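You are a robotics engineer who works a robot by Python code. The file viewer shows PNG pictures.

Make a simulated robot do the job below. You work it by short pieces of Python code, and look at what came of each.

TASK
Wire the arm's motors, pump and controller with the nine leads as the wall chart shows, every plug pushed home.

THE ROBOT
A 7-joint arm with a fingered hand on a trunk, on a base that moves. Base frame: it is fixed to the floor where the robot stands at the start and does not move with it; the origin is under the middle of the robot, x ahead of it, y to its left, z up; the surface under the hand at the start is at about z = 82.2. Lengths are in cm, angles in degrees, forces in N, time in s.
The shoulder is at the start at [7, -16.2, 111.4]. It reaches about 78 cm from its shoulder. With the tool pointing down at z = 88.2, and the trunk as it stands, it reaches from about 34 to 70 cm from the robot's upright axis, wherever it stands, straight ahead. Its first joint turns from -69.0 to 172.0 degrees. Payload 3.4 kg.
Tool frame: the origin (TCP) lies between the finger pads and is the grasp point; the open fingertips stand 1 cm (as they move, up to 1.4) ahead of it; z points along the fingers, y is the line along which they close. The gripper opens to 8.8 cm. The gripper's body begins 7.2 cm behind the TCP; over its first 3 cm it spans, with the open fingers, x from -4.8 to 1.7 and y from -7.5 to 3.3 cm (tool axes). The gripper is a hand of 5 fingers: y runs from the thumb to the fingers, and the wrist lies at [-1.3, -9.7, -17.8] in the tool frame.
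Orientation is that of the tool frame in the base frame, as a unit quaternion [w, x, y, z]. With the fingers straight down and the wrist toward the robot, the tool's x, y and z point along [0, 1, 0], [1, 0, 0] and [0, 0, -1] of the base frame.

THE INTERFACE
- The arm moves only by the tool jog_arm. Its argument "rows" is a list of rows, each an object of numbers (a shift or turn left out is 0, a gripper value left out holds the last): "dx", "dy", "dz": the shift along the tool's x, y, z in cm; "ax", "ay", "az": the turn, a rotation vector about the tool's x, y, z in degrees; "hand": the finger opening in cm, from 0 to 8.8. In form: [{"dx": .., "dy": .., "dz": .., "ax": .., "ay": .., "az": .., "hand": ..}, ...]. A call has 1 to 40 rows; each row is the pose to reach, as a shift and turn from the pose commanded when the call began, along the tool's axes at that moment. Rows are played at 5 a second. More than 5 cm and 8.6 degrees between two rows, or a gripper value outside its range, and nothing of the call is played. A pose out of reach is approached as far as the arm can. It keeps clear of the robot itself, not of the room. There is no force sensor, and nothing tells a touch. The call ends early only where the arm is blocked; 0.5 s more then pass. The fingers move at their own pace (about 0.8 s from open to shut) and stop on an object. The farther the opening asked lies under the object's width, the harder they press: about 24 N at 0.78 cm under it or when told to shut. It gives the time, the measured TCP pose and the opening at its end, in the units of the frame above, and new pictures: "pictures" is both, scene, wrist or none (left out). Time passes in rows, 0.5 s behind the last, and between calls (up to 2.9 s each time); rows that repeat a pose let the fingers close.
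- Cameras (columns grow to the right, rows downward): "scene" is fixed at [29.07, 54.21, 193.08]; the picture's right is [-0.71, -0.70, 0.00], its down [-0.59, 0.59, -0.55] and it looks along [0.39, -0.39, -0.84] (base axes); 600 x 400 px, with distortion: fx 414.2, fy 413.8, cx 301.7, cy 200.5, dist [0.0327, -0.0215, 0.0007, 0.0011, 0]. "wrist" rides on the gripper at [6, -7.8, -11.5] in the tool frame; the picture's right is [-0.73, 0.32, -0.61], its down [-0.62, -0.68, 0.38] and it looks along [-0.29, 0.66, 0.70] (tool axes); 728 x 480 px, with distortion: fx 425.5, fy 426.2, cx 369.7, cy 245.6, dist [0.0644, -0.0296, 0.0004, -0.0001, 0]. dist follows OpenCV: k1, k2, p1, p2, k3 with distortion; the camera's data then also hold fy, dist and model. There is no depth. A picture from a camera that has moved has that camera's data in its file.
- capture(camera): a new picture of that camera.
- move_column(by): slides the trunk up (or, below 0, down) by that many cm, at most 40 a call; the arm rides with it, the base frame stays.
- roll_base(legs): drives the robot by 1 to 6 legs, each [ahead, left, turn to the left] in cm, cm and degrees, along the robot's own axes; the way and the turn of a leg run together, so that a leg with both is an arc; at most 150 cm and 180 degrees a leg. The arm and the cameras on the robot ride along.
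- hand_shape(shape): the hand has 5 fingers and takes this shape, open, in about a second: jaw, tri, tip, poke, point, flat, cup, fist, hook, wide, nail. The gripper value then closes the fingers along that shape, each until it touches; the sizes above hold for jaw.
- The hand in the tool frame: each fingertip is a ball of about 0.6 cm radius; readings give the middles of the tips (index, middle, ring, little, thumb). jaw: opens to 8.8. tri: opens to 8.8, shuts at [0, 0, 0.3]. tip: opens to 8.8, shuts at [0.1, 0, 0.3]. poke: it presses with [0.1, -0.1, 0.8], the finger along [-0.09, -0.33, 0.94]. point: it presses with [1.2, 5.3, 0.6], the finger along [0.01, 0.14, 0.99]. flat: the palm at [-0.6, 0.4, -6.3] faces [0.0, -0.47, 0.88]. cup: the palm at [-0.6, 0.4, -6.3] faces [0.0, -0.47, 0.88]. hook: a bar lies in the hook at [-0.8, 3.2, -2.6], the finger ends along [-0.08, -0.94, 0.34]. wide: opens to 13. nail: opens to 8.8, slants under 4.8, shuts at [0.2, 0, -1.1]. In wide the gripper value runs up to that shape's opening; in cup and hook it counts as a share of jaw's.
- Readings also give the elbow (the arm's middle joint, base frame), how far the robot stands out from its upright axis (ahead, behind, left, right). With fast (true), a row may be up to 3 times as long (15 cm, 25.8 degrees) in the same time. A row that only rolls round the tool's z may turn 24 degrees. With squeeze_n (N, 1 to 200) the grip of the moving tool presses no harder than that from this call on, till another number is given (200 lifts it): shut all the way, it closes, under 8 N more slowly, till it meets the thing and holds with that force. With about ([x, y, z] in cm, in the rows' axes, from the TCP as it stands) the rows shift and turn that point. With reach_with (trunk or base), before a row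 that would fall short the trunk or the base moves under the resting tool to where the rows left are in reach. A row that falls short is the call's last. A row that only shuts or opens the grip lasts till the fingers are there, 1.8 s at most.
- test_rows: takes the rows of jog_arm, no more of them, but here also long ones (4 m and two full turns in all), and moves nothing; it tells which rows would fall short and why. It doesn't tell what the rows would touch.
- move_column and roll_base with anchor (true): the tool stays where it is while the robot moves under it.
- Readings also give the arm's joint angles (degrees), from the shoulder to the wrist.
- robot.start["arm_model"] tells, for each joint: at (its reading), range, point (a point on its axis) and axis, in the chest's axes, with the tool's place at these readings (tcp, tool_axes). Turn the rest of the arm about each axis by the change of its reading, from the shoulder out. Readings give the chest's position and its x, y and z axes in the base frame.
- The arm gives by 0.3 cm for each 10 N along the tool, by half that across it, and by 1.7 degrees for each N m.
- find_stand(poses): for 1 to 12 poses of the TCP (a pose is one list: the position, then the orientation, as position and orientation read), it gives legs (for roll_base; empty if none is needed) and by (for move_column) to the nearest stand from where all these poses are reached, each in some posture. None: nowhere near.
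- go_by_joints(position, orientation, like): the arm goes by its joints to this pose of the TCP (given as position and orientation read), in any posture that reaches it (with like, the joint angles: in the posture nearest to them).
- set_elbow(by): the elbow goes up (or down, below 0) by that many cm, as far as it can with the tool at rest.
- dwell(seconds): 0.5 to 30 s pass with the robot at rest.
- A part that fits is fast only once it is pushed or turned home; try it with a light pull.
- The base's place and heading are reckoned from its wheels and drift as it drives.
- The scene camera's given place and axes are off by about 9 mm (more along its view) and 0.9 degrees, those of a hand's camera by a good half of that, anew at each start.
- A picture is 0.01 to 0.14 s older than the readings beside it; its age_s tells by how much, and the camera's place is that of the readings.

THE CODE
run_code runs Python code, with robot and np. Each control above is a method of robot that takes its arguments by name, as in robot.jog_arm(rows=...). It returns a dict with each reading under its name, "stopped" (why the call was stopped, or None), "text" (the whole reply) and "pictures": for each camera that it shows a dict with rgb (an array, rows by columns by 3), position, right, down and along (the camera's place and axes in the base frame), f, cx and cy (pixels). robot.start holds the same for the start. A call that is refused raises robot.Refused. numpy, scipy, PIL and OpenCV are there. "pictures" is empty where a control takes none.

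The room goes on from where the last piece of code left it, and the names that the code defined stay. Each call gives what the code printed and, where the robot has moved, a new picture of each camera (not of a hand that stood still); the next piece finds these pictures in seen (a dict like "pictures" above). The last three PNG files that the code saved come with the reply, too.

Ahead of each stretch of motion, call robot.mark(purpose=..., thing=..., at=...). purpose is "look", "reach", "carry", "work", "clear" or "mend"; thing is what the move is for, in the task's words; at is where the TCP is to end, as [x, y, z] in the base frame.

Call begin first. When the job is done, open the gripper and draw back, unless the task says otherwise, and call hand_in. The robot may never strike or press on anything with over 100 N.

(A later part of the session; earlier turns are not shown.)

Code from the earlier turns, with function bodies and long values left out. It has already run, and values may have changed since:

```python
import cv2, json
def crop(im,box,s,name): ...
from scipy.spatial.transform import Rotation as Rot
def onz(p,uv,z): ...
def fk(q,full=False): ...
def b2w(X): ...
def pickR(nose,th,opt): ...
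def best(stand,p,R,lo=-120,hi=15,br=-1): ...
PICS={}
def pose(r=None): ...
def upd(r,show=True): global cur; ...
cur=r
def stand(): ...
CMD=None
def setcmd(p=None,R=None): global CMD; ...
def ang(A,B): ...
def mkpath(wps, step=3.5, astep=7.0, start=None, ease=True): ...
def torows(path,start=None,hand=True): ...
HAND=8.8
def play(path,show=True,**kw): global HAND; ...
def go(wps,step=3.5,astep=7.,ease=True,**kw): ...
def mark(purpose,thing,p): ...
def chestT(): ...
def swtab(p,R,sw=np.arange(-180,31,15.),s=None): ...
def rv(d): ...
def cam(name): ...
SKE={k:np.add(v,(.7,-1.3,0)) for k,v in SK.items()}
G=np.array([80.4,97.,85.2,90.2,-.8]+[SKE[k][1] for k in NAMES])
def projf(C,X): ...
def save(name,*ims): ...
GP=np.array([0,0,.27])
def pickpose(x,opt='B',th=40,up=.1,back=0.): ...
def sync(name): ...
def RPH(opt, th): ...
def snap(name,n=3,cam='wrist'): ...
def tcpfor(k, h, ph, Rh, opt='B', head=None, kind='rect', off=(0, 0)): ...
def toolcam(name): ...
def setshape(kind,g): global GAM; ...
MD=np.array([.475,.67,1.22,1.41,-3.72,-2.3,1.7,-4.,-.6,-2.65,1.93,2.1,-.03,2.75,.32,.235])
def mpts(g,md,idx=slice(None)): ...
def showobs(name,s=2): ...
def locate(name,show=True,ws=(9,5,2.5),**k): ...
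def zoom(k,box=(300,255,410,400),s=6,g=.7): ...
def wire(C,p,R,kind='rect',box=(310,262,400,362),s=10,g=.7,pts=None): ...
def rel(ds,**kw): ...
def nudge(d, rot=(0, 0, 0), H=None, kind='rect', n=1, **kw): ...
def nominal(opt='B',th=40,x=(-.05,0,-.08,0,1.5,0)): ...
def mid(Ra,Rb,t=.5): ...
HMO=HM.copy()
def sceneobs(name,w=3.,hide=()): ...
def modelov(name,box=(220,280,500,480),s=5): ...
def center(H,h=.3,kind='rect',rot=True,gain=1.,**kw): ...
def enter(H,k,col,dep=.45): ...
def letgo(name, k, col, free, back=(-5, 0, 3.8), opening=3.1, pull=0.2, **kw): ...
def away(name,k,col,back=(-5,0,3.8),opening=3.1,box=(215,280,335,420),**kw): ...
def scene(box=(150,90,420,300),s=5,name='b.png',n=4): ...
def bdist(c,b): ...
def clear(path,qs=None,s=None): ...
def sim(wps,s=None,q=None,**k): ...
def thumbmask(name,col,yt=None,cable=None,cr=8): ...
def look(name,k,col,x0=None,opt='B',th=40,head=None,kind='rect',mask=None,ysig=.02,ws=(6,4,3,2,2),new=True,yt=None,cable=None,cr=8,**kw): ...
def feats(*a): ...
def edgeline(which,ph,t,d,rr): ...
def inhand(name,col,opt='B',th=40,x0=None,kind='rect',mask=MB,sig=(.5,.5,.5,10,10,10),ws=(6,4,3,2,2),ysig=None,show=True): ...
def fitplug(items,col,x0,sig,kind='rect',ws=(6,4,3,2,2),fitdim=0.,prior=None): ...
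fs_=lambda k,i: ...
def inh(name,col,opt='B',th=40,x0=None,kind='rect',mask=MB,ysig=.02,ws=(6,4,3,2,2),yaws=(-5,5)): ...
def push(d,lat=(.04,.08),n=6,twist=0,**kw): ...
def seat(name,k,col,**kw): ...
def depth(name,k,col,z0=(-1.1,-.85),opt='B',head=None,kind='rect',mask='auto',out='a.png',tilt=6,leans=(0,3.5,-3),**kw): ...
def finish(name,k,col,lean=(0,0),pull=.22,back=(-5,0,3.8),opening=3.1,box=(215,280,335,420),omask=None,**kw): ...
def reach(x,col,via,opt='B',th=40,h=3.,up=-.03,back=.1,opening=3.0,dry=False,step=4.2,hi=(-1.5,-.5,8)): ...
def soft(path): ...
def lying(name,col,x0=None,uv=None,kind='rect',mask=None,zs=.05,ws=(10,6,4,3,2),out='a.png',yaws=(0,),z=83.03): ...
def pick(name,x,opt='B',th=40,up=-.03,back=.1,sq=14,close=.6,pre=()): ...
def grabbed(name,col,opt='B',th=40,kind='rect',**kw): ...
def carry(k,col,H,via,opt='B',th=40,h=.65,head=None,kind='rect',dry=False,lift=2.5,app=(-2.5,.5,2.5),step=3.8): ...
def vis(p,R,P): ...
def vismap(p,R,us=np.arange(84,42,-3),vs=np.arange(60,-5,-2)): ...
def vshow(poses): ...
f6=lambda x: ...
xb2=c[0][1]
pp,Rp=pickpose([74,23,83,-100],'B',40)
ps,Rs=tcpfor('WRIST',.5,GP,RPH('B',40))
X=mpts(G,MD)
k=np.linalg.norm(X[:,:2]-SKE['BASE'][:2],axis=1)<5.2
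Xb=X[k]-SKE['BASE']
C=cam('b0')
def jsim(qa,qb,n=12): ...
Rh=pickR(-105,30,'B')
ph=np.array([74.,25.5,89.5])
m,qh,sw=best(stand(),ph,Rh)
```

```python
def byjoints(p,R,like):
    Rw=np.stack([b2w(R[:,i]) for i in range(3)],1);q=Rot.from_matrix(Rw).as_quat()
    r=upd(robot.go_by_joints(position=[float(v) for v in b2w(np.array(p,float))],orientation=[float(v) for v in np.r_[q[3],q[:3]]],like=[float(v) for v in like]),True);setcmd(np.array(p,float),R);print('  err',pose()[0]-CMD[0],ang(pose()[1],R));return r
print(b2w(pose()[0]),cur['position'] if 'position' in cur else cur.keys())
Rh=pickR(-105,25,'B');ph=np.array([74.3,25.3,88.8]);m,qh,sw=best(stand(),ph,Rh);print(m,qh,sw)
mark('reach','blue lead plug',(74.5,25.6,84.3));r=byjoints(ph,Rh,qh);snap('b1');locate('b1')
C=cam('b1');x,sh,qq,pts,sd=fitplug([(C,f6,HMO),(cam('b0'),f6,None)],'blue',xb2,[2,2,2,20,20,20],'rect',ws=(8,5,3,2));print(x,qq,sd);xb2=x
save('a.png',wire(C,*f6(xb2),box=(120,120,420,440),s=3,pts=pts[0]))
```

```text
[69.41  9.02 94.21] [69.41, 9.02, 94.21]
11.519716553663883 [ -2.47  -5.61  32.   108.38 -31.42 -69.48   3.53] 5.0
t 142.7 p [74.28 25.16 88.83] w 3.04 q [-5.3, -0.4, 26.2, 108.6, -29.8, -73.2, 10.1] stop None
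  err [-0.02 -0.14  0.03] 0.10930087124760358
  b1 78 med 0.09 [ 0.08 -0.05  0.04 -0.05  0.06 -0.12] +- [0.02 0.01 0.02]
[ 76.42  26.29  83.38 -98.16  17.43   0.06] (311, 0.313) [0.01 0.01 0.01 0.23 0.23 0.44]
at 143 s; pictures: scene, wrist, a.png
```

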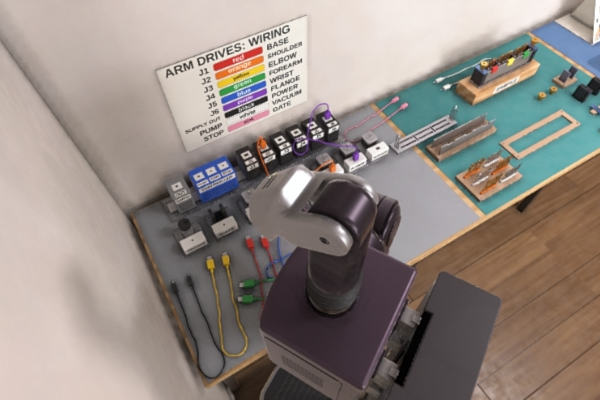

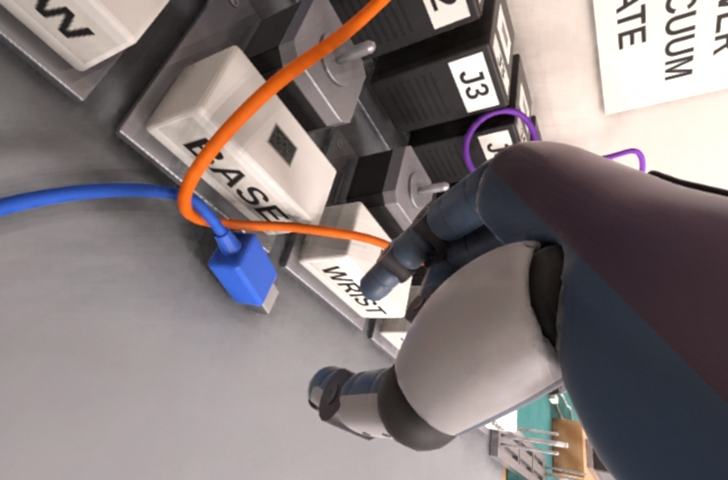

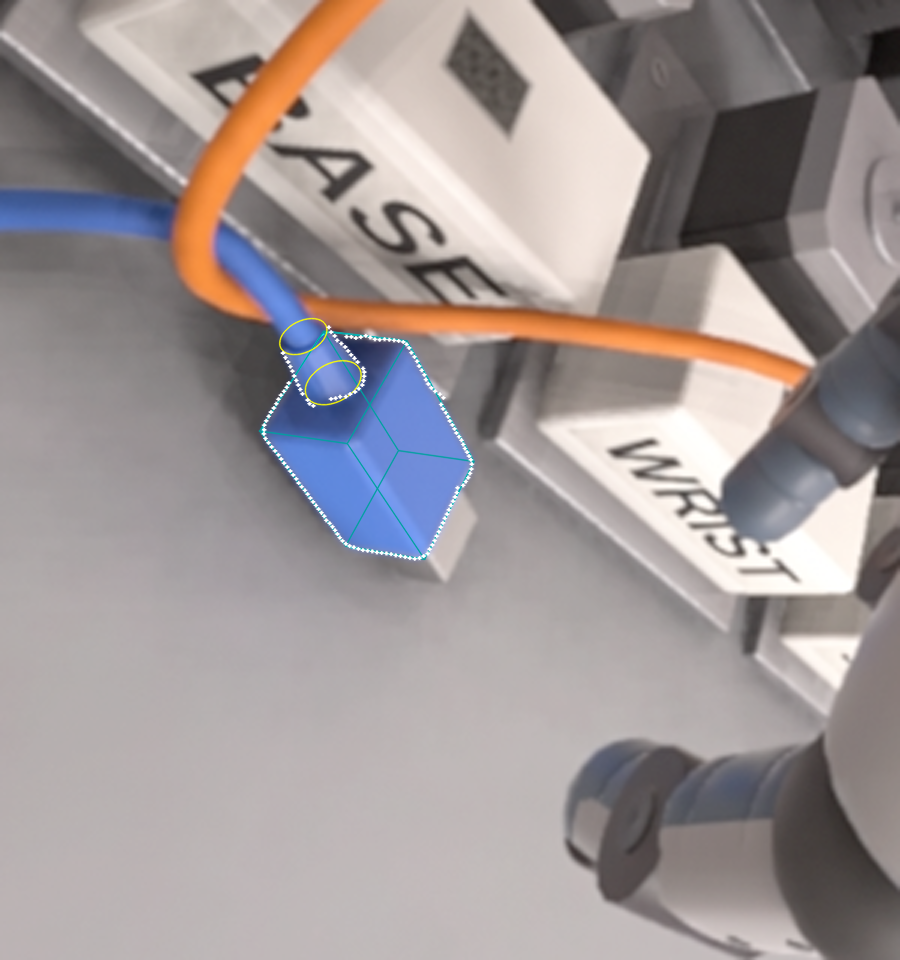

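```python
def curve3(na,Pa,nb,Pb):
    Ca,Cb=cam(na),cam(nb);Pb=np.array(Pb,float);t=np.linspace(0,len(Pb)-1,400);B=np.stack([np.interp(t,np.arange(len(Pb)),Pb[:,i]) for i in(0,1)],1)
    for a in Pa:
        zs=np.arange(82.3,97,.02);X=np.array([onz(Ca,a,z) for z in zs[[0,-1]]]);X=X[0]+np.outer((zs-zs[0])/(zs[-1]-zs[0]),X[1]-X[0]);uv=projf(Cb,X)
        d=np.linalg.norm(uv[:,None]-B[None],axis=2).min(1);i=np.where((d[1:-1]<d[:-2])&(d[1:-1]<=d[2:])&(d[1:-1]<1))[0]+1;print(a,[X[j].round(1).tolist() for j in i[:3]])
curve3('b1',[(330,44),(290,72),(250,108),(210,152),(187,192),(187,210),(200,219),(230,224),(260,226),(290,227),(320,231),(350,236),(380,243)],'b0',[(262,1),(240,21),(222,43),(210,62),(204,82),(207,97),(216,107),(235,113),(260,117),(290,121),(320,128),(345,138),(380,157),(420,177),(443,194)])
C=cam('b1')
for nm,uv,z in(('BASE top corner',(316,224),85.66),('BASE top corner l',(236,137),85.66),('plate WRIST',(286,267),82.6),('WRIST top corner',(348,257),85.66)): print(nm,onz(C,uv,z))
```

```text
(330, 44) []
(290, 72) []
(250, 108) [[78.5, 31.6, 87.7]]
(210, 152) [[77.5, 31.3, 86.2], [77.4, 31.4, 86.4], [77.3, 31.4, 86.5]]
(187, 192) [[77.7, 29.8, 83.1], [77.7, 29.8, 83.2], [77.6, 29.9, 83.3]]
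(187, 210) [[76.5, 30.1, 84.2], [76.5, 30.1, 84.3], [76.4, 30.1, 84.4]]
(200, 219) [[77.0, 29.0, 83.4], [73.4, 32.8, 90.0], [73.4, 32.8, 90.0]]
(230, 224) [[77.5, 27.9, 83.5], [72.6, 33.5, 91.9], [72.5, 33.5, 91.9]]
(260, 226) [[77.9, 27.0, 84.2], [72.2, 33.8, 92.9]]
(290, 227) [[78.4, 26.1, 84.9], [72.0, 33.9, 93.6]]
(320, 231) [[78.5, 25.4, 85.9]]
(350, 236) [[78.8, 24.4, 86.8], [78.8, 24.5, 86.8]]
(380, 243) [[79.3, 23.1, 87.4], [79.2, 23.1, 87.5]]
BASE top corner [78.88 25.5  85.66]
BASE top corner l [79.11 30.46 85.66]
plate WRIST [78.16 23.44 82.6 ]
WRIST top corner [78.84 22.81 85.66]
at 143 s; pictures: none, as the robot has not moved
```

```python
sync('b1');R=CMD[1];tip=np.array(cur['fingertips'][0]);print(tip)
B=lambda u,v,z:(np.array([u,v,z])-R@tip,R,HAND)
mark('work','blue lead plug',B(73.4,19.8,84.15)[0])
play([B(76.6,25.4,87.4),B(76.72,25.62,85.8),B(76.72,25.65,84.9),B(76.72,25.65,84.4),B(76.7,25.6,84.15)])
snap('b2');locate('b2');p,Rm=PICS['b2']['fit'];print('ball',p+Rm@PICS['b2']['tips'][0],PICS['b2']['tips'][0])
```

```text
[-0.03  2.2   0.48]
t 144.9 p [74.57 26.67 84.69] w 3.03 q [-4.3, -1.9, 25.1, 99.1, -33.8, -65.7, 15.9] stop None
  err [-0.06  0.27  0.12] [-0.   -0.29  0.07]
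  b2 67 med 0.10 [ 0.11 -0.06 -0.08  0.08  0.12 -0.06] +- [0.02 0.02 0.02]
ball [76.69 25.91 84.4 ] [-0.02  2.1   0.28]
at 146 s; pictures: scene, wrist
```

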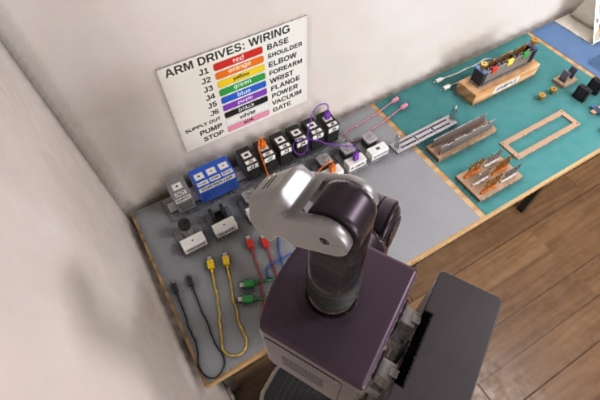

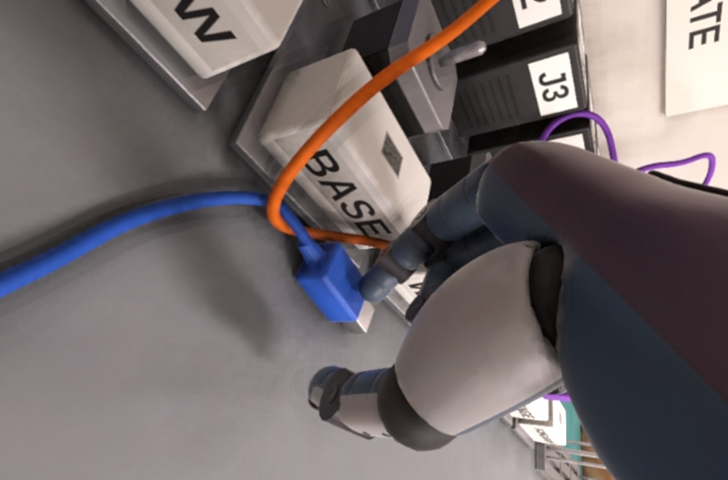

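```python
play([B(76.45,25.1,84.1),B(76.0,24.3,84.06),B(75.4,23.3,84.03),B(74.8,22.2,84.03),B(74.2,21.1,84.03),B(73.7,20.2,84.03),B(73.45,19.7,84.03)])
snap('b3');locate('b3');p,Rm=PICS['b3']['fit'];print('ball',p+Rm@PICS['b3']['tips'][0],PICS['b3']['tips'][0])
```

```text
t 148.1 p [71.28 20.73 84.1 ] w 3.08 q [-17.5, 10.9, 20.1, 103.6, -22.5, -67.6, 26.2] stop None
  err [-0.11  0.23 -0.35] [ 0.08 -0.21  0.05]
  b3 64 med 0.07 [ 0.08 -0.03  0.05  0.1   0.08 -0.01] +- [0.03 0.02 0.02]
ball [73.48 20.   83.99] [0.01 2.17 0.3 ]
at 148 s; pictures: scene, wrist
```

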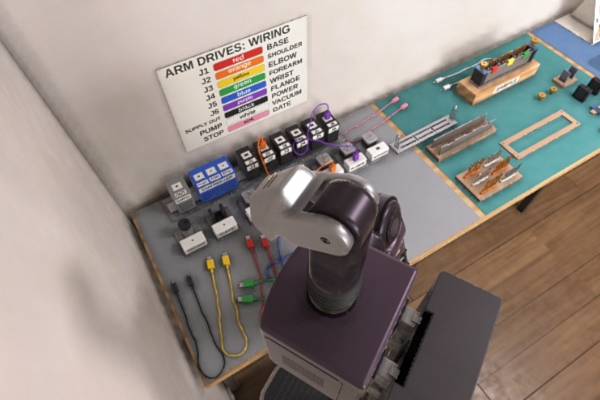

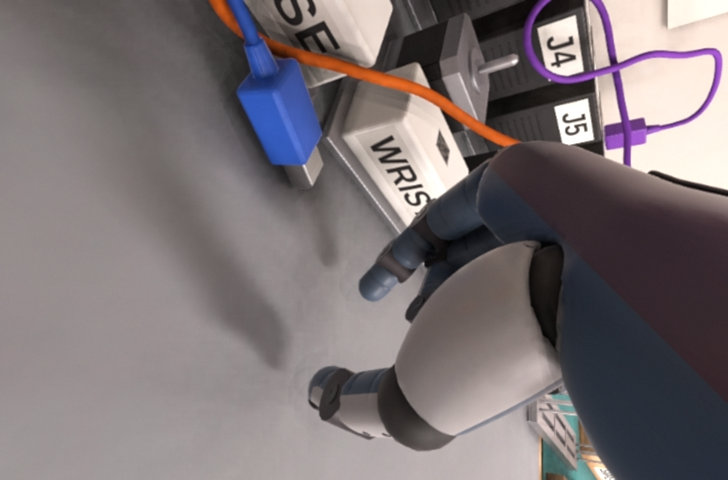

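```python
def fit6(name,col,x0s,mask=HMO,kind='rect',out='a.png',s=5,half=90):
    C=cam(name);setshape(kind,0);c=[]
    for x0 in x0s:
        try: x,sh,qq,pts,sd=fitplug([(C,f6,mask)],col,x0,[2,2,2,20,20,20],kind,ws=(10,6,4,3,2));c.append((qq[0]/(1+qq[1]),x,qq,pts,sd))
        except Exception as e: pass
    c.sort(key=lambda a:-a[0])
    for a in c[:3]: print(a[1],a[2],a[4])
    x=c[0][1];u,v=projf(C,x[None,:3])[0].astype(int);u0,v0=max(0,u-half),max(0,v-half)
    if out: save(out,wire(C,*f6(x),kind,box=(u0,v0,u0+2*half,v0+2*half),s=s,pts=c[0][3][0]))
    return x
xb2=fit6('b3','blue',[np.r_[onz(cam('b3'),(280,112),z),yw,pt,0] for z,pt in((83.05,3),(83.35,16)) for yw in(-110,-98)])
print(onz(cam('b3'),(215,5),83.2),onz(cam('b3'),(235,5),83.8))
```

```text
[ 76.37  26.16  83.25 -98.68  14.65   0.24] (158, 0.284) [0.02 0.01 0.02 0.38 0.27 0.41]
[ 76.37  26.16  83.25 -98.68  14.66   0.21] (158, 0.29) [0.02 0.01 0.02 0.38 0.27 0.41]
[ 76.37  26.15  83.25 -98.71  14.63   0.21] (158, 0.292) [0.02 0.01 0.02 0.38 0.27 0.41]
[77.1  29.37 83.2 ] [77.04 29.17 83.8 ]
at 148 s; pictures: a.png
```

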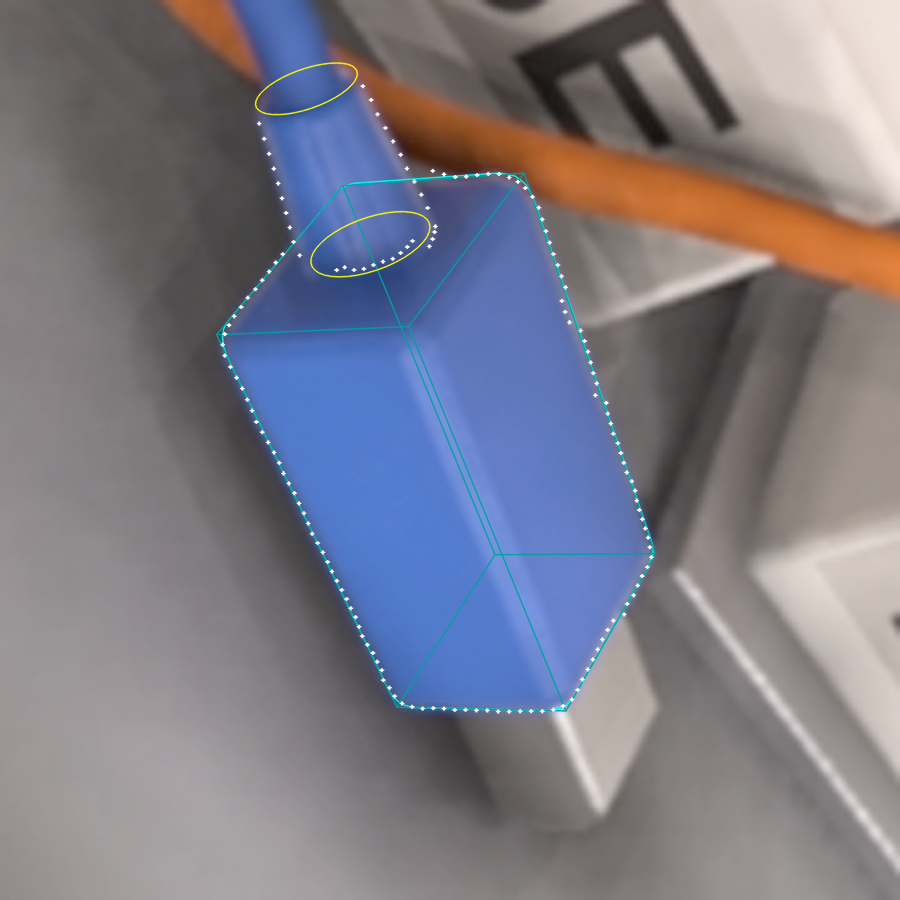

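```python
T=toolcam('b3')
def onx(C,uv,x):
    d=np.array([(uv[0]-C['cx'])/C['f'],(uv[1]-C['cy'])/C['f'],1]);d=C['right']*d[0]+C['down']*d[1]+C['along'];return C['position']+d*(x-C['position'][0])/d[0]
print(projf(T,np.array(PICS['b3']['tips'])))
for uv,x in(((373,288),0),((398,263),.1),((432,229),.25),((478,190),.5)): print(uv,onx(T,uv,x))
crop(PICS['b3']['rgb'],(290,130,530,460),4,'a.png')
print([PICS[n]['tips'][0].tolist() for n in('b0','b1','b2','b3','o2','o2g','o2a')])
```

```text
[[375.08 283.1 ]
 [456.49 316.38]
 [514.46 346.65]
 [555.51 366.32]
 [330.65 386.04]]
(373, 288) [0.   1.93 0.32]
(398, 263) [ 0.1   2.51 -0.99]
(432, 229) [ 0.25  3.19 -2.67]
(478, 190) [ 0.5   3.41 -4.87]
[[-0.03, 2.2, 0.48], [-0.03, 2.2, 0.48], [-0.02, 2.1, 0.28], [0.01, 2.17, 0.3], [-0.07, 2.08, 0.28], [-0.01, 1.34, 0.34], [0.13, 1.22, 0.37]]
at 148 s; pictures: a.png
```

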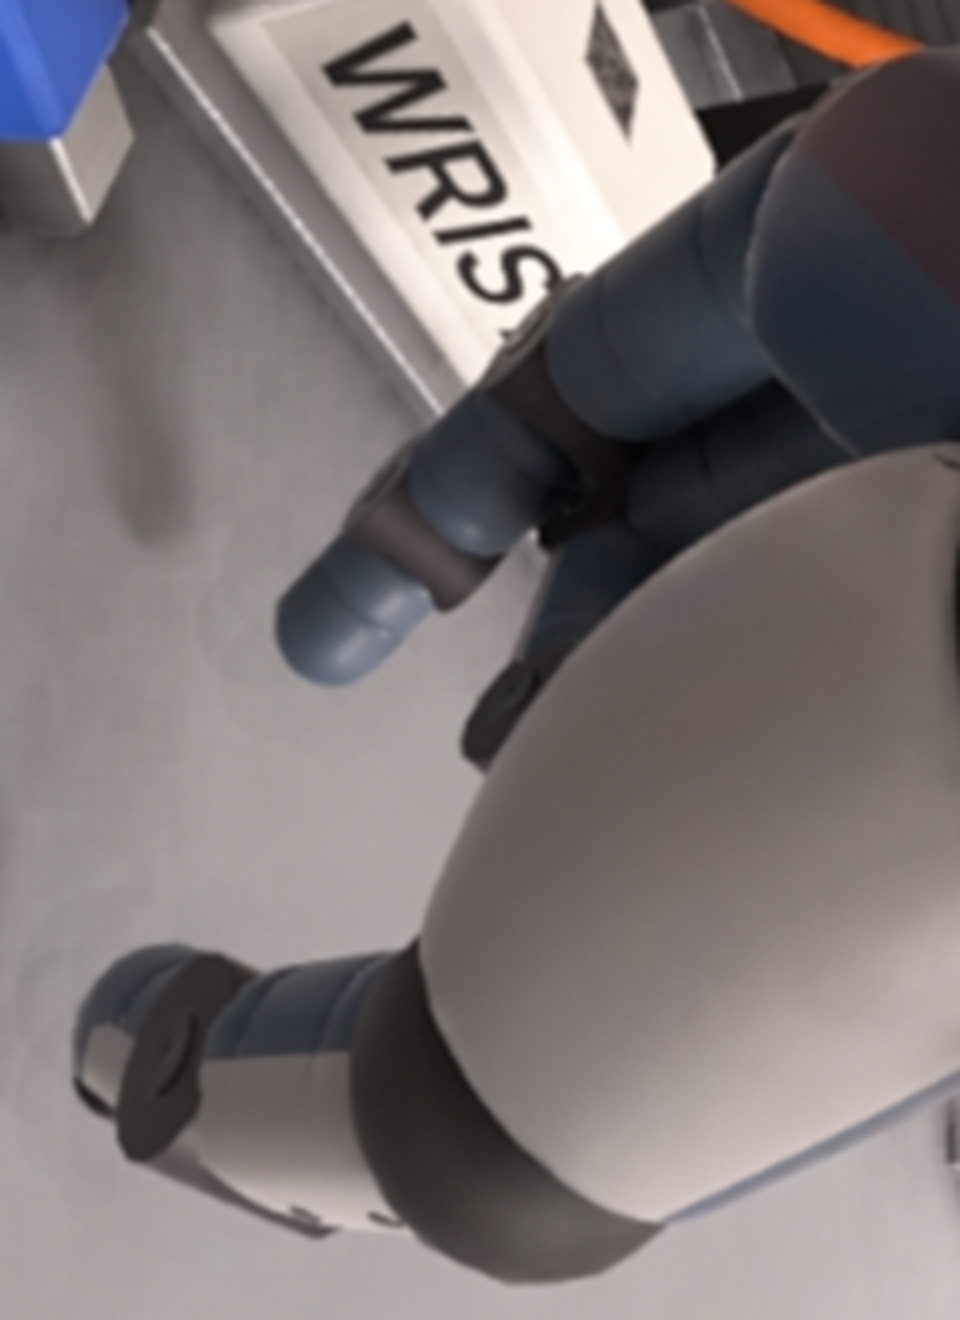

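```python
sync('b3');R=CMD[1];tip=np.array([0,2.13,.33])
mark('mend','blue lead plug',B(74,22,83.5)[0])
go([B(74.3,21.8,86),B(76.2,26.3,86.8),B(77.2,28.2,86),B(77.3,28.2,85.2),B(77.3,28.15,84.6)],1.8)
snap('b4');locate('b4');p,Rm=PICS['b4']['fit'];print('ball',p+Rm@tip)
xb2=fit6('b4','blue',[xb2]);pp,Rp=f6(xb2);print('ball in plug',Rp.T@(p+Rm@tip-pp))
```

```text
t 150.2 p [75.14 28.95 85.11] w 3.08 q [-5.4, 7.1, 11.8, 98.6, -31.2, -74.7, 28.1] stop None
  err [-0.14  0.11  0.21] [-0.04  0.03  0.12]
  b4 52 med 0.10 [ 0.1  -0.05 -0.07  0.03  0.1  -0.06] +- [0.02 0.01 0.02]
ball [77.28 28.21 84.77]
Traceback (most recent call last):
  File "code129", line 5, in <module>
    xb2=fit6('b4','blue',[xb2]);pp,Rp=f6(xb2);print('ball in plug',Rp.T@(p+Rm@tip-pp))
  File "code127", line 8, in fit6
    x=c[0][1];u,v=projf(C,x[None,:3])[0].astype(int);u0,v0=max(0,u-half),max(0,v-half)
      ~^^^
IndexError: list index out of range
at 150 s; pictures: scene, wrist
```

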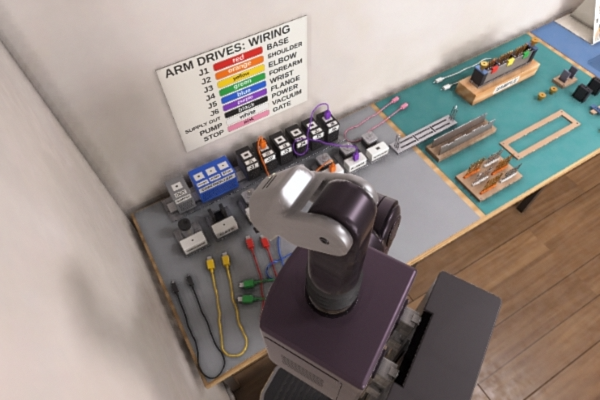

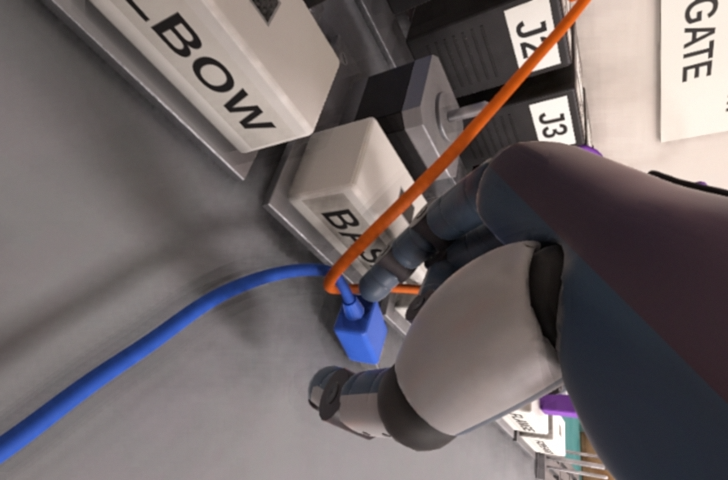

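```python
play([B(77.25,28.05,84.15),B(77.05,27.65,83.9),B(76.7,27.0,83.75),B(76.2,26.1,83.65),B(75.6,25.0,83.6),B(75.0,23.8,83.6),B(74.4,22.6,83.6),B(74.0,21.7,83.6),B(73.85,21.4,83.6)])
snap('b5');locate('b5');p,Rm=PICS['b5']['fit'];print('ball',p+Rm@tip)
```

```text
t 152.3 p [71.84 21.89 84.1 ] w 3.04 q [-16.0, 10.6, 18.2, 102.8, -24.0, -68.5, 27.3] stop None
  err [ 0.01 -0.19  0.2 ] [-0.12 -0.05  0.14]
  b5 53 med 0.07 [ 0.05  0.11 -0.01  0.06  0.1  -0.05] +- [0.03 0.02 0.02]
ball [73.89 21.35 83.78]
at 152 s; pictures: scene, wrist
```

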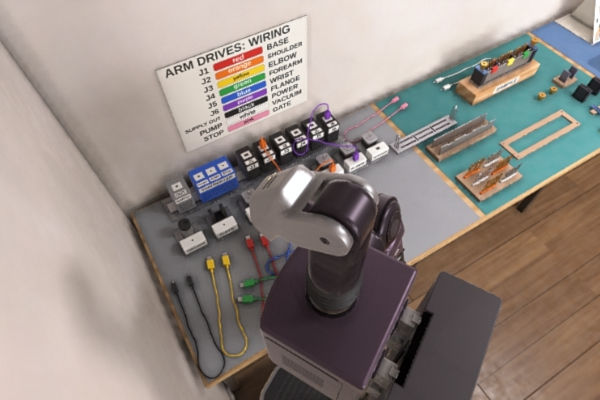

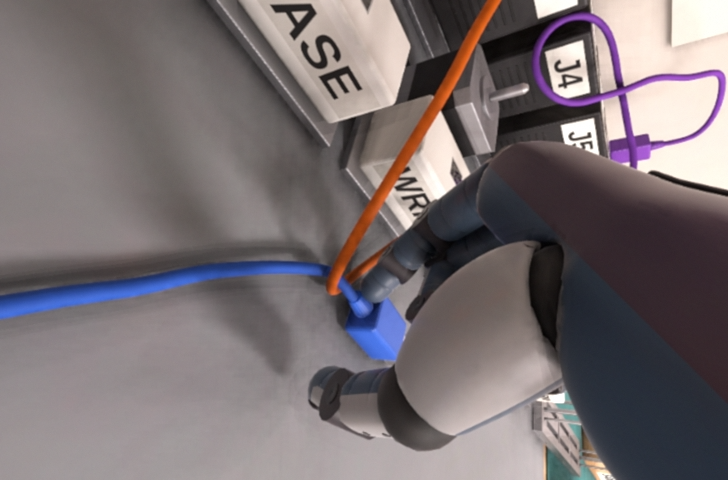

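```python
m=np.zeros((480,728),np.uint8)
cv2.fillPoly(m,[np.array([(358,282),(372,262),(420,215),(480,165),(520,140),(727,180),(727,479),(550,479),(555,400),(420,455),(380,445),(330,425),(305,400),(308,375),(322,364),(356,371),(391,364),(396,345),(405,320),(408,300),(395,292),(380,303),(364,300)],np.int32)],1);HM2=m>0
xb2=fit6('b5','blue',[np.r_[onz(cam('b5'),(378,332),z),yw,pt,0] for z,pt in((83.05,3),(83.25,12)) for yw in(-95,-80,-65)],mask=HM2,half=60,s=7)
```

```text
[ 73.06  19.31  82.98 -94.82   4.47   0.01] (96, 0.134) [0.02 0.06 0.03 0.3  0.42 1.09]
[ 73.06  19.31  82.98 -94.84   4.48   0.01] (96, 0.147) [0.02 0.06 0.03 0.3  0.42 1.09]
[ 73.07  19.3   82.98 -94.79   4.4   -0.39] (96, 0.166) [0.02 0.06 0.03 0.3  0.41 1.03]
at 152 s; pictures: a.png
```

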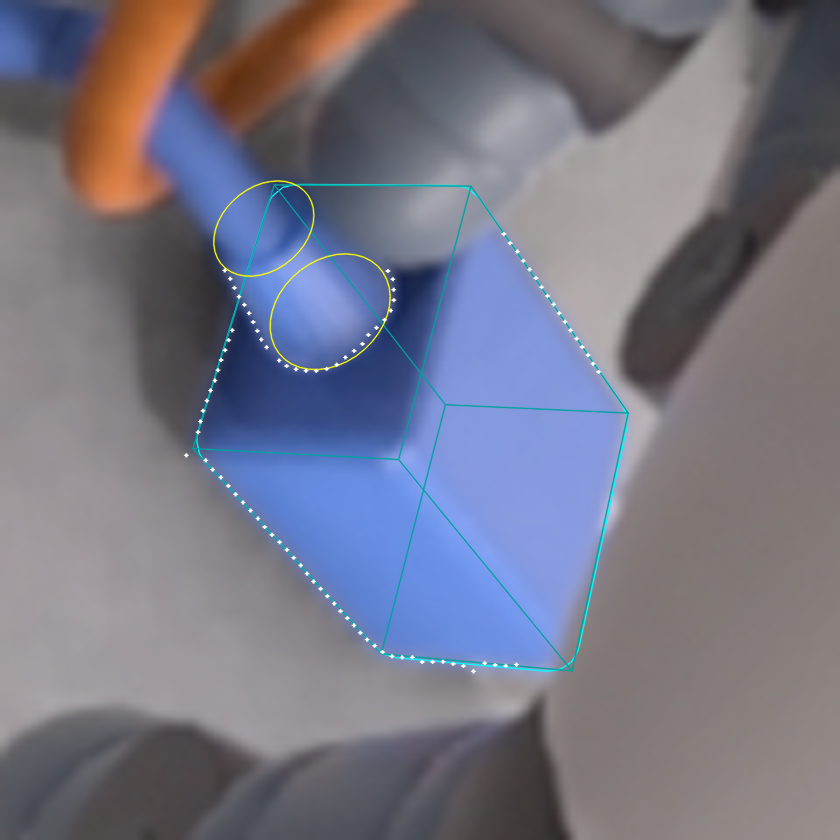

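```python
C=cam('b5')
for uv in((333,291),(350,279),(368,262),(386,247),(345,258),(400,165),(490,10)): print(uv,[onz(C,uv,z).round(1).tolist() for z in(82.6,83.3,84,85,86,88)])
scene((270,110,400,240),7,'b.png');crop(C['rgb'],(290,180,460,380),5,'a.png')
```

```text
(333, 291) [[73.2, 22.2, 82.6], [72.8, 23.0, 83.3], [72.3, 23.9, 84.0], [71.7, 25.1, 85.0], [71.0, 26.3, 86.0], [69.7, 28.7, 88.0]]
(350, 279) [[74.2, 21.4, 82.6], [73.6, 22.3, 83.3], [73.1, 23.2, 84.0], [72.4, 24.5, 85.0], [71.6, 25.8, 86.0], [70.1, 28.4, 88.0]]
(368, 262) [[75.5, 20.5, 82.6], [74.9, 21.4, 83.3], [74.2, 22.4, 84.0], [73.3, 23.8, 85.0], [72.5, 25.2, 86.0], [70.7, 28.0, 88.0]]
(386, 247) [[76.9, 19.4, 82.6], [76.2, 20.4, 83.3], [75.5, 21.5, 84.0], [74.4, 23.0, 85.0], [73.4, 24.5, 86.0], [71.3, 27.5, 88.0]]
(345, 258) [[74.7, 22.0, 82.6], [74.2, 22.9, 83.3], [73.6, 23.7, 84.0], [72.8, 25.0, 85.0], [72.0, 26.2, 86.0], [70.4, 28.6, 88.0]]
(400, 165) [[81.6, 19.7, 82.6], [80.5, 20.8, 83.3], [79.5, 21.8, 84.0], [77.9, 23.3, 85.0], [76.4, 24.7, 86.0], [73.3, 27.7, 88.0]]
(490, 10) [[109.2, 10.7, 82.6], [106.1, 12.4, 83.3], [103.0, 14.1, 84.0], [98.5, 16.5, 85.0], [94.0, 18.9, 86.0], [85.1, 23.8, 88.0]]
at 152 s; pictures: b.png, a.png
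```

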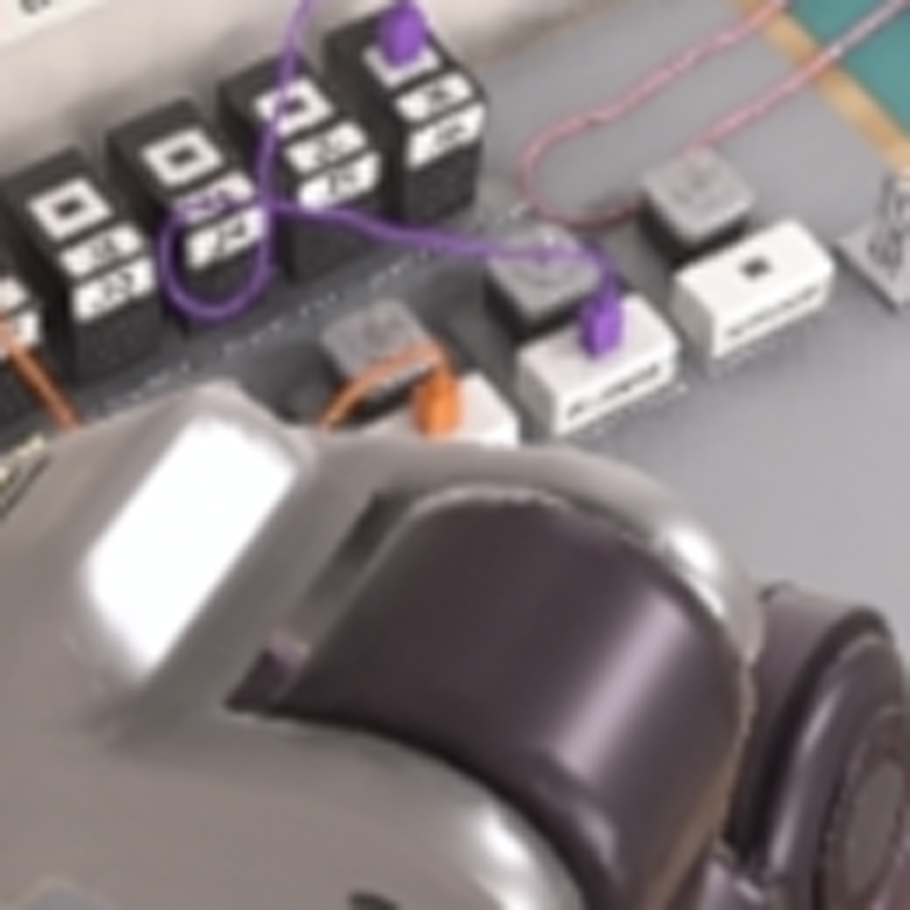

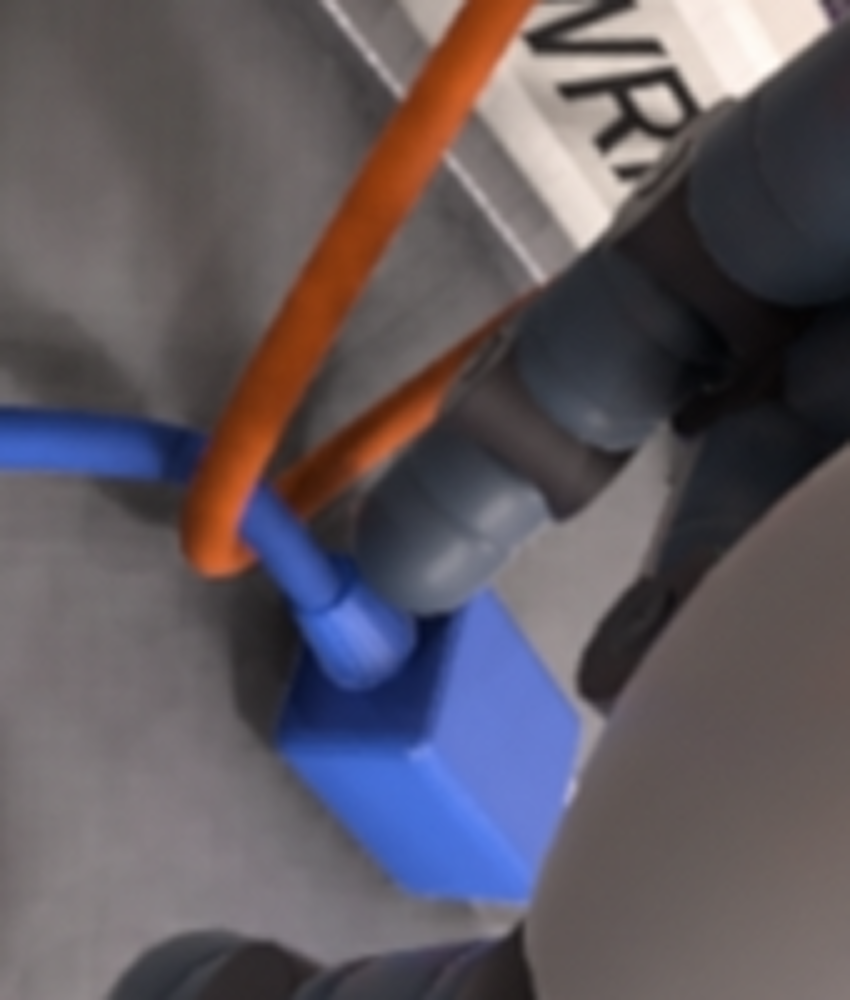

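```python
sync('b5');p0,R0=CMD;xp=np.r_[xb2[:2],83.0,xb2[3]];p,R=pickpose(xp,'B',40,-.03,.1)
mark('reach','blue lead plug',p)
play(soft(mkpath([(p0+[.1,.3,1.0],R0),(p0*.5+p*.5+[0,0,2.0],mid(R0,R,.6)),(p+[0,0,2.0],R)],1.5,6)))
snap('b6');locate('b6');xb2=fit6('b6','blue',[np.r_[onz(cam('b6'),projf(cam('b6'),xb2[None,:3])[0],83),xb2[3:]]],mask=HM2,half=80,s=5)
```

```text
t 154.1 p [72.82 19.67 85.08] w 3.08 q [-16.7, 15.8, 12.1, 99.5, -32.4, -67.7, 23.0] stop None
  err [-0.27  0.08 -0.1 ] [ 0.09 -0.03 -0.01]
  b6 48 med 0.09 [ 0.13 -0.06 -0.03  0.01  0.07 -0.03] +- [0.04 0.03 0.02]
Traceback (most recent call last):
  File "code133", line 4, in <module>
    snap('b6');locate('b6');xb2=fit6('b6','blue',[np.r_[onz(cam('b6'),projf(cam('b6'),xb2[None,:3])[0],83),xb2[3:]]],mask=HM2,half=80,s=5)
                                ~~~~^^^^^^^^^^^^^^^^^^^^^^^^^^^^^^^^^^^^^^^^^^^^^^^^^^^^^^^^^^^^^^^^^^^^^^^^^^^^^^^^^^^^^^^^^^^^^^^^^^^^^^
  File "code127", line 8, in fit6
    x=c[0][1];u,v=projf(C,x[None,:3])[0].astype(int);u0,v0=max(0,u-half),max(0,v-half)
      ~^^^
IndexError: list index out of range
at 154 s; pictures: scene, wrist
```

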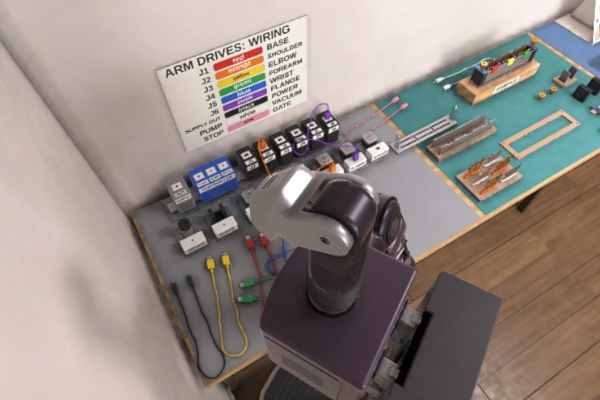

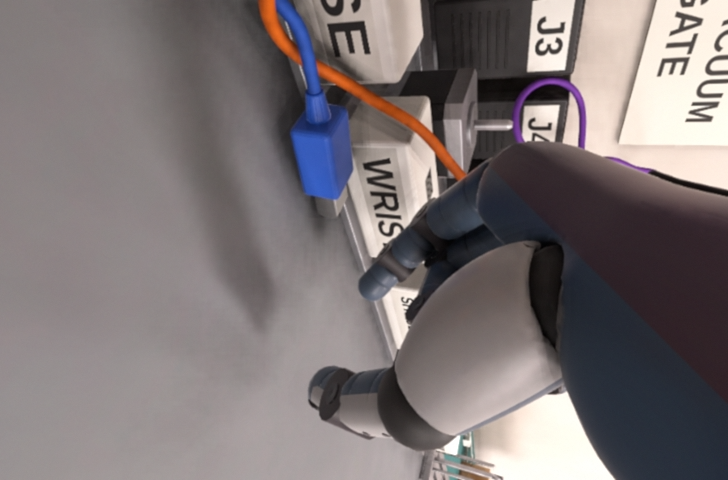

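```python
xb2=fit6('b6','blue',[np.r_[onz(cam('b6'),(322,153),z),yw,pt,0] for z,pt in((83.05,3),(83.3,14)) for yw in(-115,-100,-85)],mask=HM2,half=90,s=5)
C=cam('b6')
for uv in((268,10),(280,42),(320,68),(370,98),(420,130),(458,174),(285,5),(310,65)): print(uv,[onz(C,uv,z).round(1).tolist() for z in(82.6,83.3,84,85,86,88)])
```

```text
[ 77.16  23.69  83.1  -90.67   8.52  -0.53] (161, 0.235) [0.02 0.02 0.02 0.41 0.23 0.32]
[ 77.17  23.69  83.1  -90.82   8.46  -0.6 ] (160, 0.236) [0.02 0.02 0.02 0.41 0.23 0.32]
[ 77.17  23.69  83.1  -90.7    8.51  -0.53] (160, 0.238) [0.02 0.02 0.02 0.42 0.23 0.32]
(268, 10) [[77.5, 28.1, 82.6], [76.5, 28.5, 83.3], [75.4, 28.8, 84.0], [74.0, 29.3, 85.0], [72.5, 29.8, 86.0], [69.5, 30.8, 88.0]]
(280, 42) [[77.6, 27.2, 82.6], [76.5, 27.7, 83.3], [75.5, 28.1, 84.0], [74.0, 28.7, 85.0], [72.5, 29.3, 86.0], [69.5, 30.6, 88.0]]
(320, 68) [[79.4, 25.5, 82.6], [78.2, 26.1, 83.3], [77.0, 26.7, 84.0], [75.2, 27.6, 85.0], [73.5, 28.4, 86.0], [70.0, 30.1, 88.0]]
(370, 98) [[83.0, 22.3, 82.6], [81.4, 23.2, 83.3], [79.9, 24.1, 84.0], [77.7, 25.4, 85.0], [75.5, 26.7, 86.0], [71.0, 29.2, 88.0]]
(420, 130) [[89.6, 16.2, 82.6], [87.5, 17.6, 83.3], [85.3, 19.1, 84.0], [82.2, 21.2, 85.0], [79.1, 23.3, 86.0], [72.9, 27.5, 88.0]]
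(458, 174) [[99.9, 4.2, 82.6], [96.8, 6.8, 83.3], [93.7, 9.4, 84.0], [89.2, 13.1, 85.0], [84.7, 16.7, 86.0], [75.8, 24.1, 88.0]]
(285, 5) [[78.4, 27.9, 82.6], [77.3, 28.3, 83.3], [76.2, 28.6, 84.0], [74.6, 29.2, 85.0], [73.0, 29.7, 86.0], [69.8, 30.8, 88.0]]
(310, 65) [[78.8, 25.9, 82.6], [77.6, 26.5, 83.3], [76.5, 27.1, 84.0], [74.8, 27.8, 85.0], [73.2, 28.6, 86.0], [69.9, 30.2, 88.0]]
at 154 s; pictures: a.png
```

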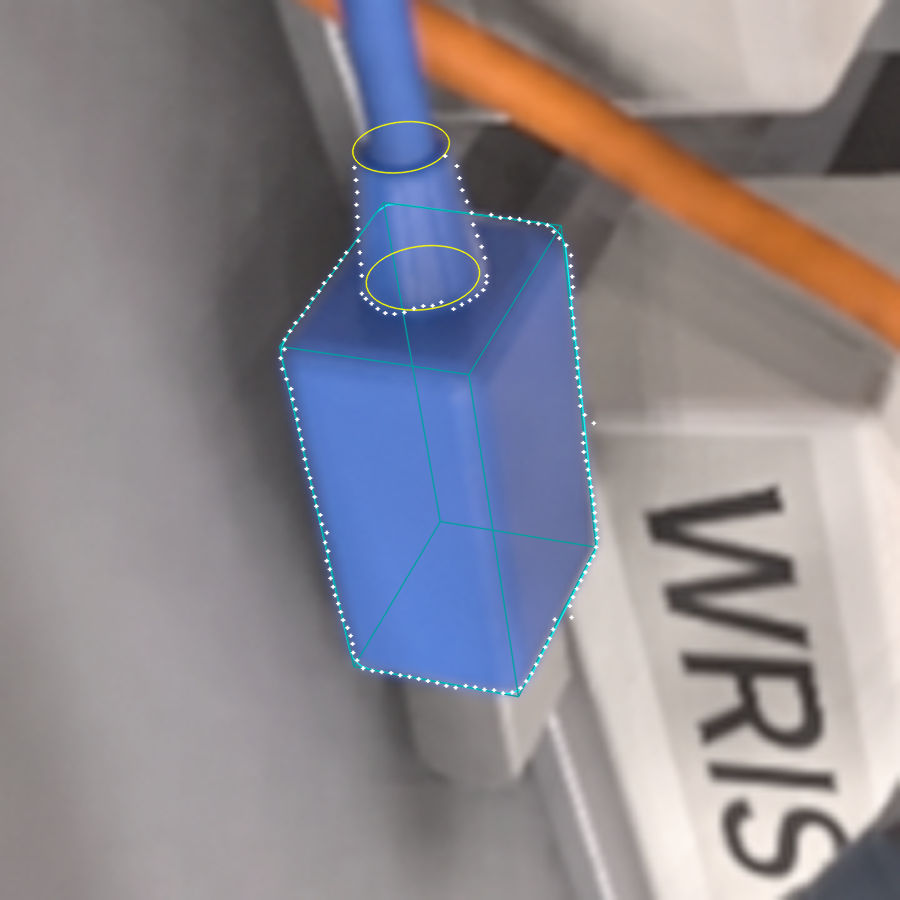

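```python
for hd in(-100,-115,-130):
    print(hd,best(stand(),*pickpose([71,17,83,hd],'B',40)))
sync('b6');p0,R0=CMD
Ra=pickR(-98,28,'B')@rv([-8,0,0]);print('y axis',Ra[:,1]);Ra=Ra if Ra[2,1]>0 else pickR(-98,28,'B')@rv([8,0,0]);print(Ra[:,1])
Rb=pickR(-112,33,'B')
BB=lambda b,R:(np.array(b,float)-R@tip,R,HAND)
pa=mkpath([BB((76,22.3,86.0),mid(R0,Ra)),BB((77.35,25.7,85.9),Ra),BB((77.55,25.9,85.1),Ra),BB((77.55,25.88,84.65),Ra)],1.6,6)
FG=[((0,2.13,.33),.6),((.1,2.6,-1),.65),((.18,2.93,-1.85),.68),((.25,3.25,-2.67),.75),((-1,2.,-2.2),.75),((0,-2.2,.25),.6)]
bx={'BASE':((78.85,25.5,80),(82,31.7,85.66)),'WRIST':((78.85,16.5,80),(82,22.8,85.66)),'table':((0,-100,70),(100,100,82.3))}
pb=[BB((77.55,25.78,84.1),Ra),BB((77.3,25.3,83.85),Ra),BB((76.8,24.5,83.7),mid(Ra,Rb,.15))]
for p,R,h in pa[-2:]+pb: print({k:min((round(float(bdist(p+R@np.array(x),b)-r),2),i) for i,(x,r) in enumerate(FG)) for k,b in bx.items()})
print(robot.test_rows(rows=torows(pa+pb+mkpath([BB((68.8,14.6,83.6),Rb)],1.4,5,start=pb[-1][:2]),hand=False))['text'].split('\n')[0])
```

```text
-100 (np.float64(24.21780826322847), array([-12.98,   2.43,  28.56,  95.81, -38.6 , -56.78,  12.63]), np.float64(-15.0))
-115 (np.float64(18.25645599700774), array([ -1.05,  -4.74,  39.14,  90.25, -50.89, -60.41,  15.09]), np.float64(5.0))
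-130 (np.float64(13.80261352857434), array([  8.36,  -5.37,  45.29,  82.73, -60.68, -67.2 ,  23.76]), np.float64(15.0))
y axis [ 0.99 -0.07  0.12]
[ 0.99 -0.07  0.12]
{'BASE': (0.87, 0), 'WRIST': (2.7, 0), 'table': (2.48, 5)}
{'BASE': (0.28, 1), 'WRIST': (2.74, 0), 'table': (1.29, 5)}
{'BASE': (0.06, 2), 'WRIST': (2.65, 0), 'table': (0.74, 5)}
{'BASE': (0.22, 2), 'WRIST': (2.34, 0), 'table': (0.49, 5)}
{'BASE': (0.44, 3), 'WRIST': (2.06, 0), 'table': (0.42, 5)}
every row is in reach
at 154 s; pictures: scene, wrist
```

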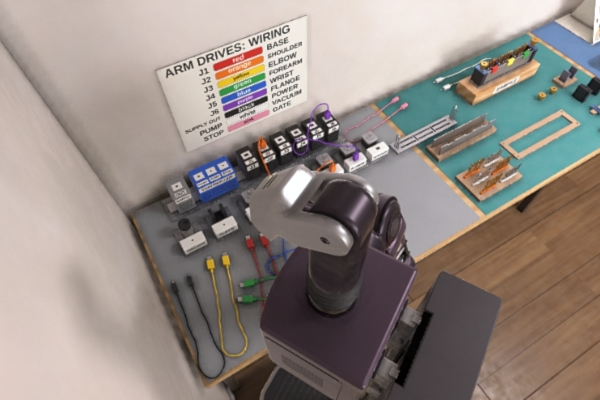

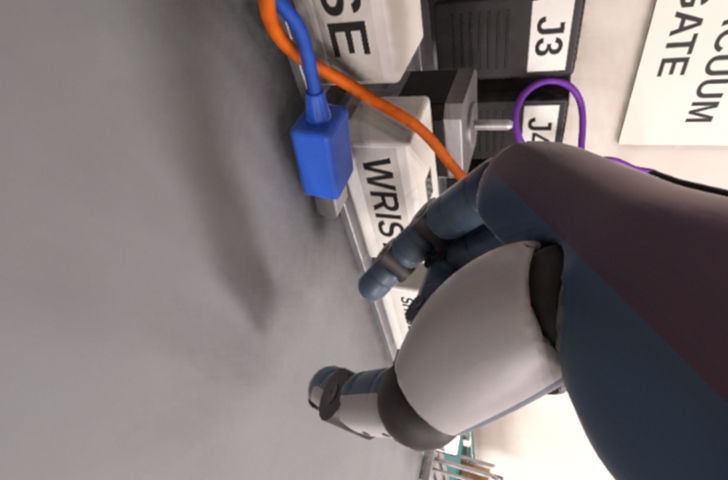

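```python
mark('mend','blue lead plug',BB((68.8,14.6,83.6),Rb)[0])
play(pa);snap('b7');locate('b7');p,Rm=PICS['b7']['fit'];print('ball',p+Rm@tip);crop(PICS['b7']['rgb'],(290,200,450,390),5,'a.png')
```

```text
t 155.7 p [75.44 26.18 84.72] w 3.08 q [-13.3, 11.2, 10.6, 100.0, -32.6, -61.2, 28.8] stop None
  err [ 0.02 -0.01  0.04] [-0.23  0.02  0.17]
  b7 48 med 0.08 [ 0.01 -0.09  0.07 -0.03  0.09 -0.08] +- [0.03 0.02 0.01]
ball [77.66 25.81 84.81]
at 156 s; pictures: scene, wrist, a.png
```

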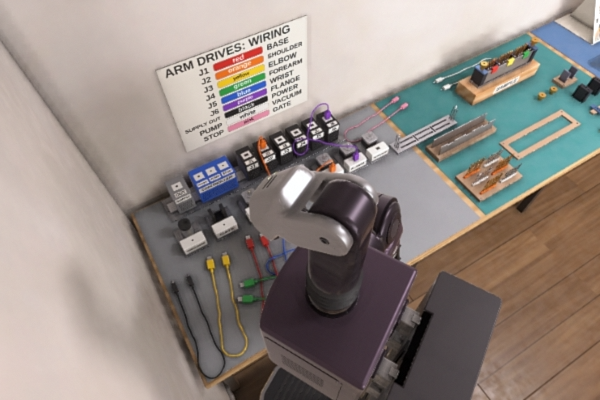

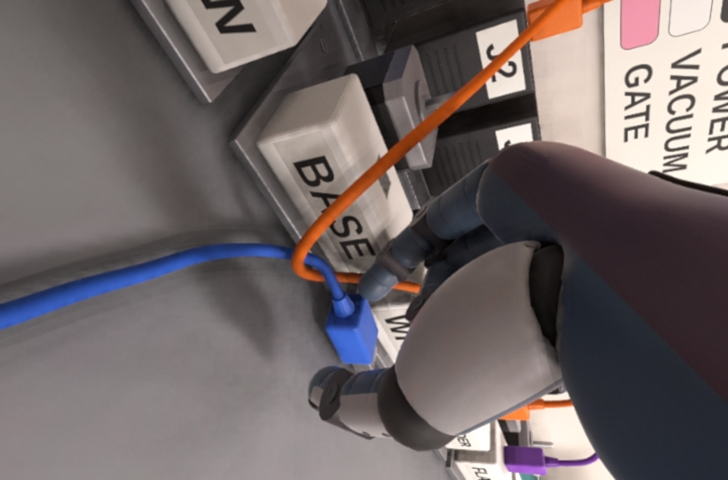

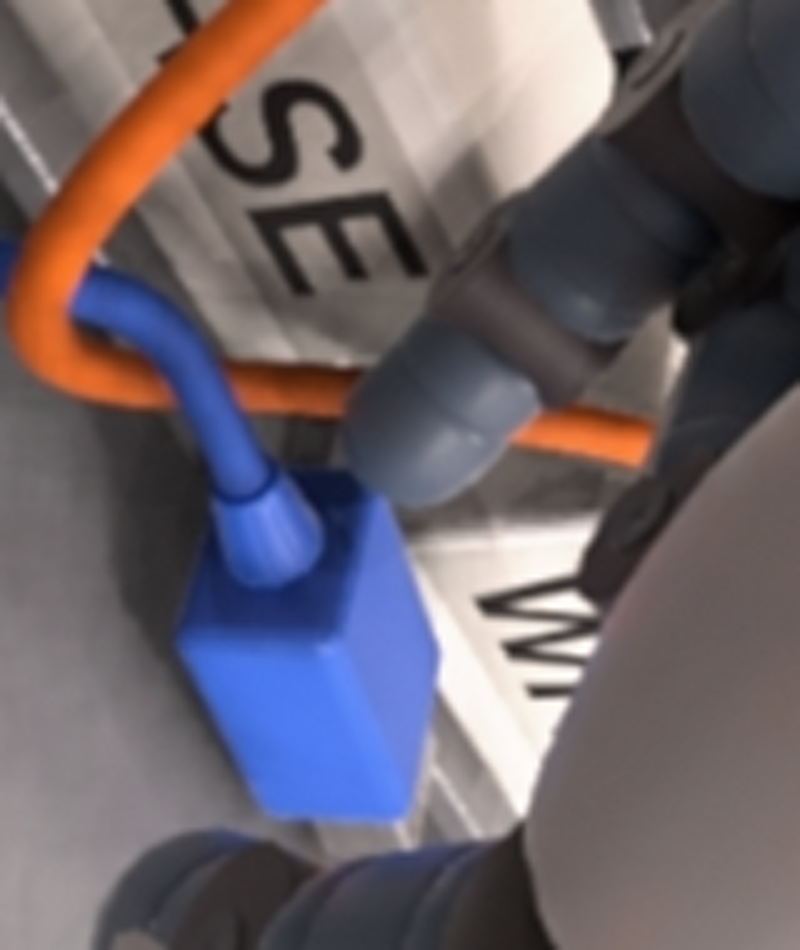

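```python
pb=[BB((77.55,25.85,84.0),Ra),BB((77.3,25.4,83.75),Ra),BB((76.8,24.6,83.6),mid(Ra,Rb,.2))]
pc=mkpath([BB((74.5,21.6,83.5),mid(Ra,Rb,.7)),BB((71.4,17.7,83.5),Rb)],1.3,5,start=pb[-1][:2],ease=False)
play(pb+pc);snap('b8');locate('b8');p,Rm=PICS['b8']['fit'];print('ball',p+Rm@tip,PICS['b8']['tips'][0])
```

```text
t 158.1 p [69.64 18.59 83.85] w 3.01 q [-16.6, 11.3, 17.7, 100.2, -31.5, -74.1, 31.8] stop None
  err [ 0.14 -0.08  0.07] [-0.02 -0.05  0.14]
  b8 67 med 0.14 [ 0.04 -0.09 -0.03  0.05  0.09 -0.07] +- [0.04 0.03 0.02]
ball [71.59 17.55 83.62] [-0.03  2.1   0.27]
at 158 s; pictures: scene, wrist
```

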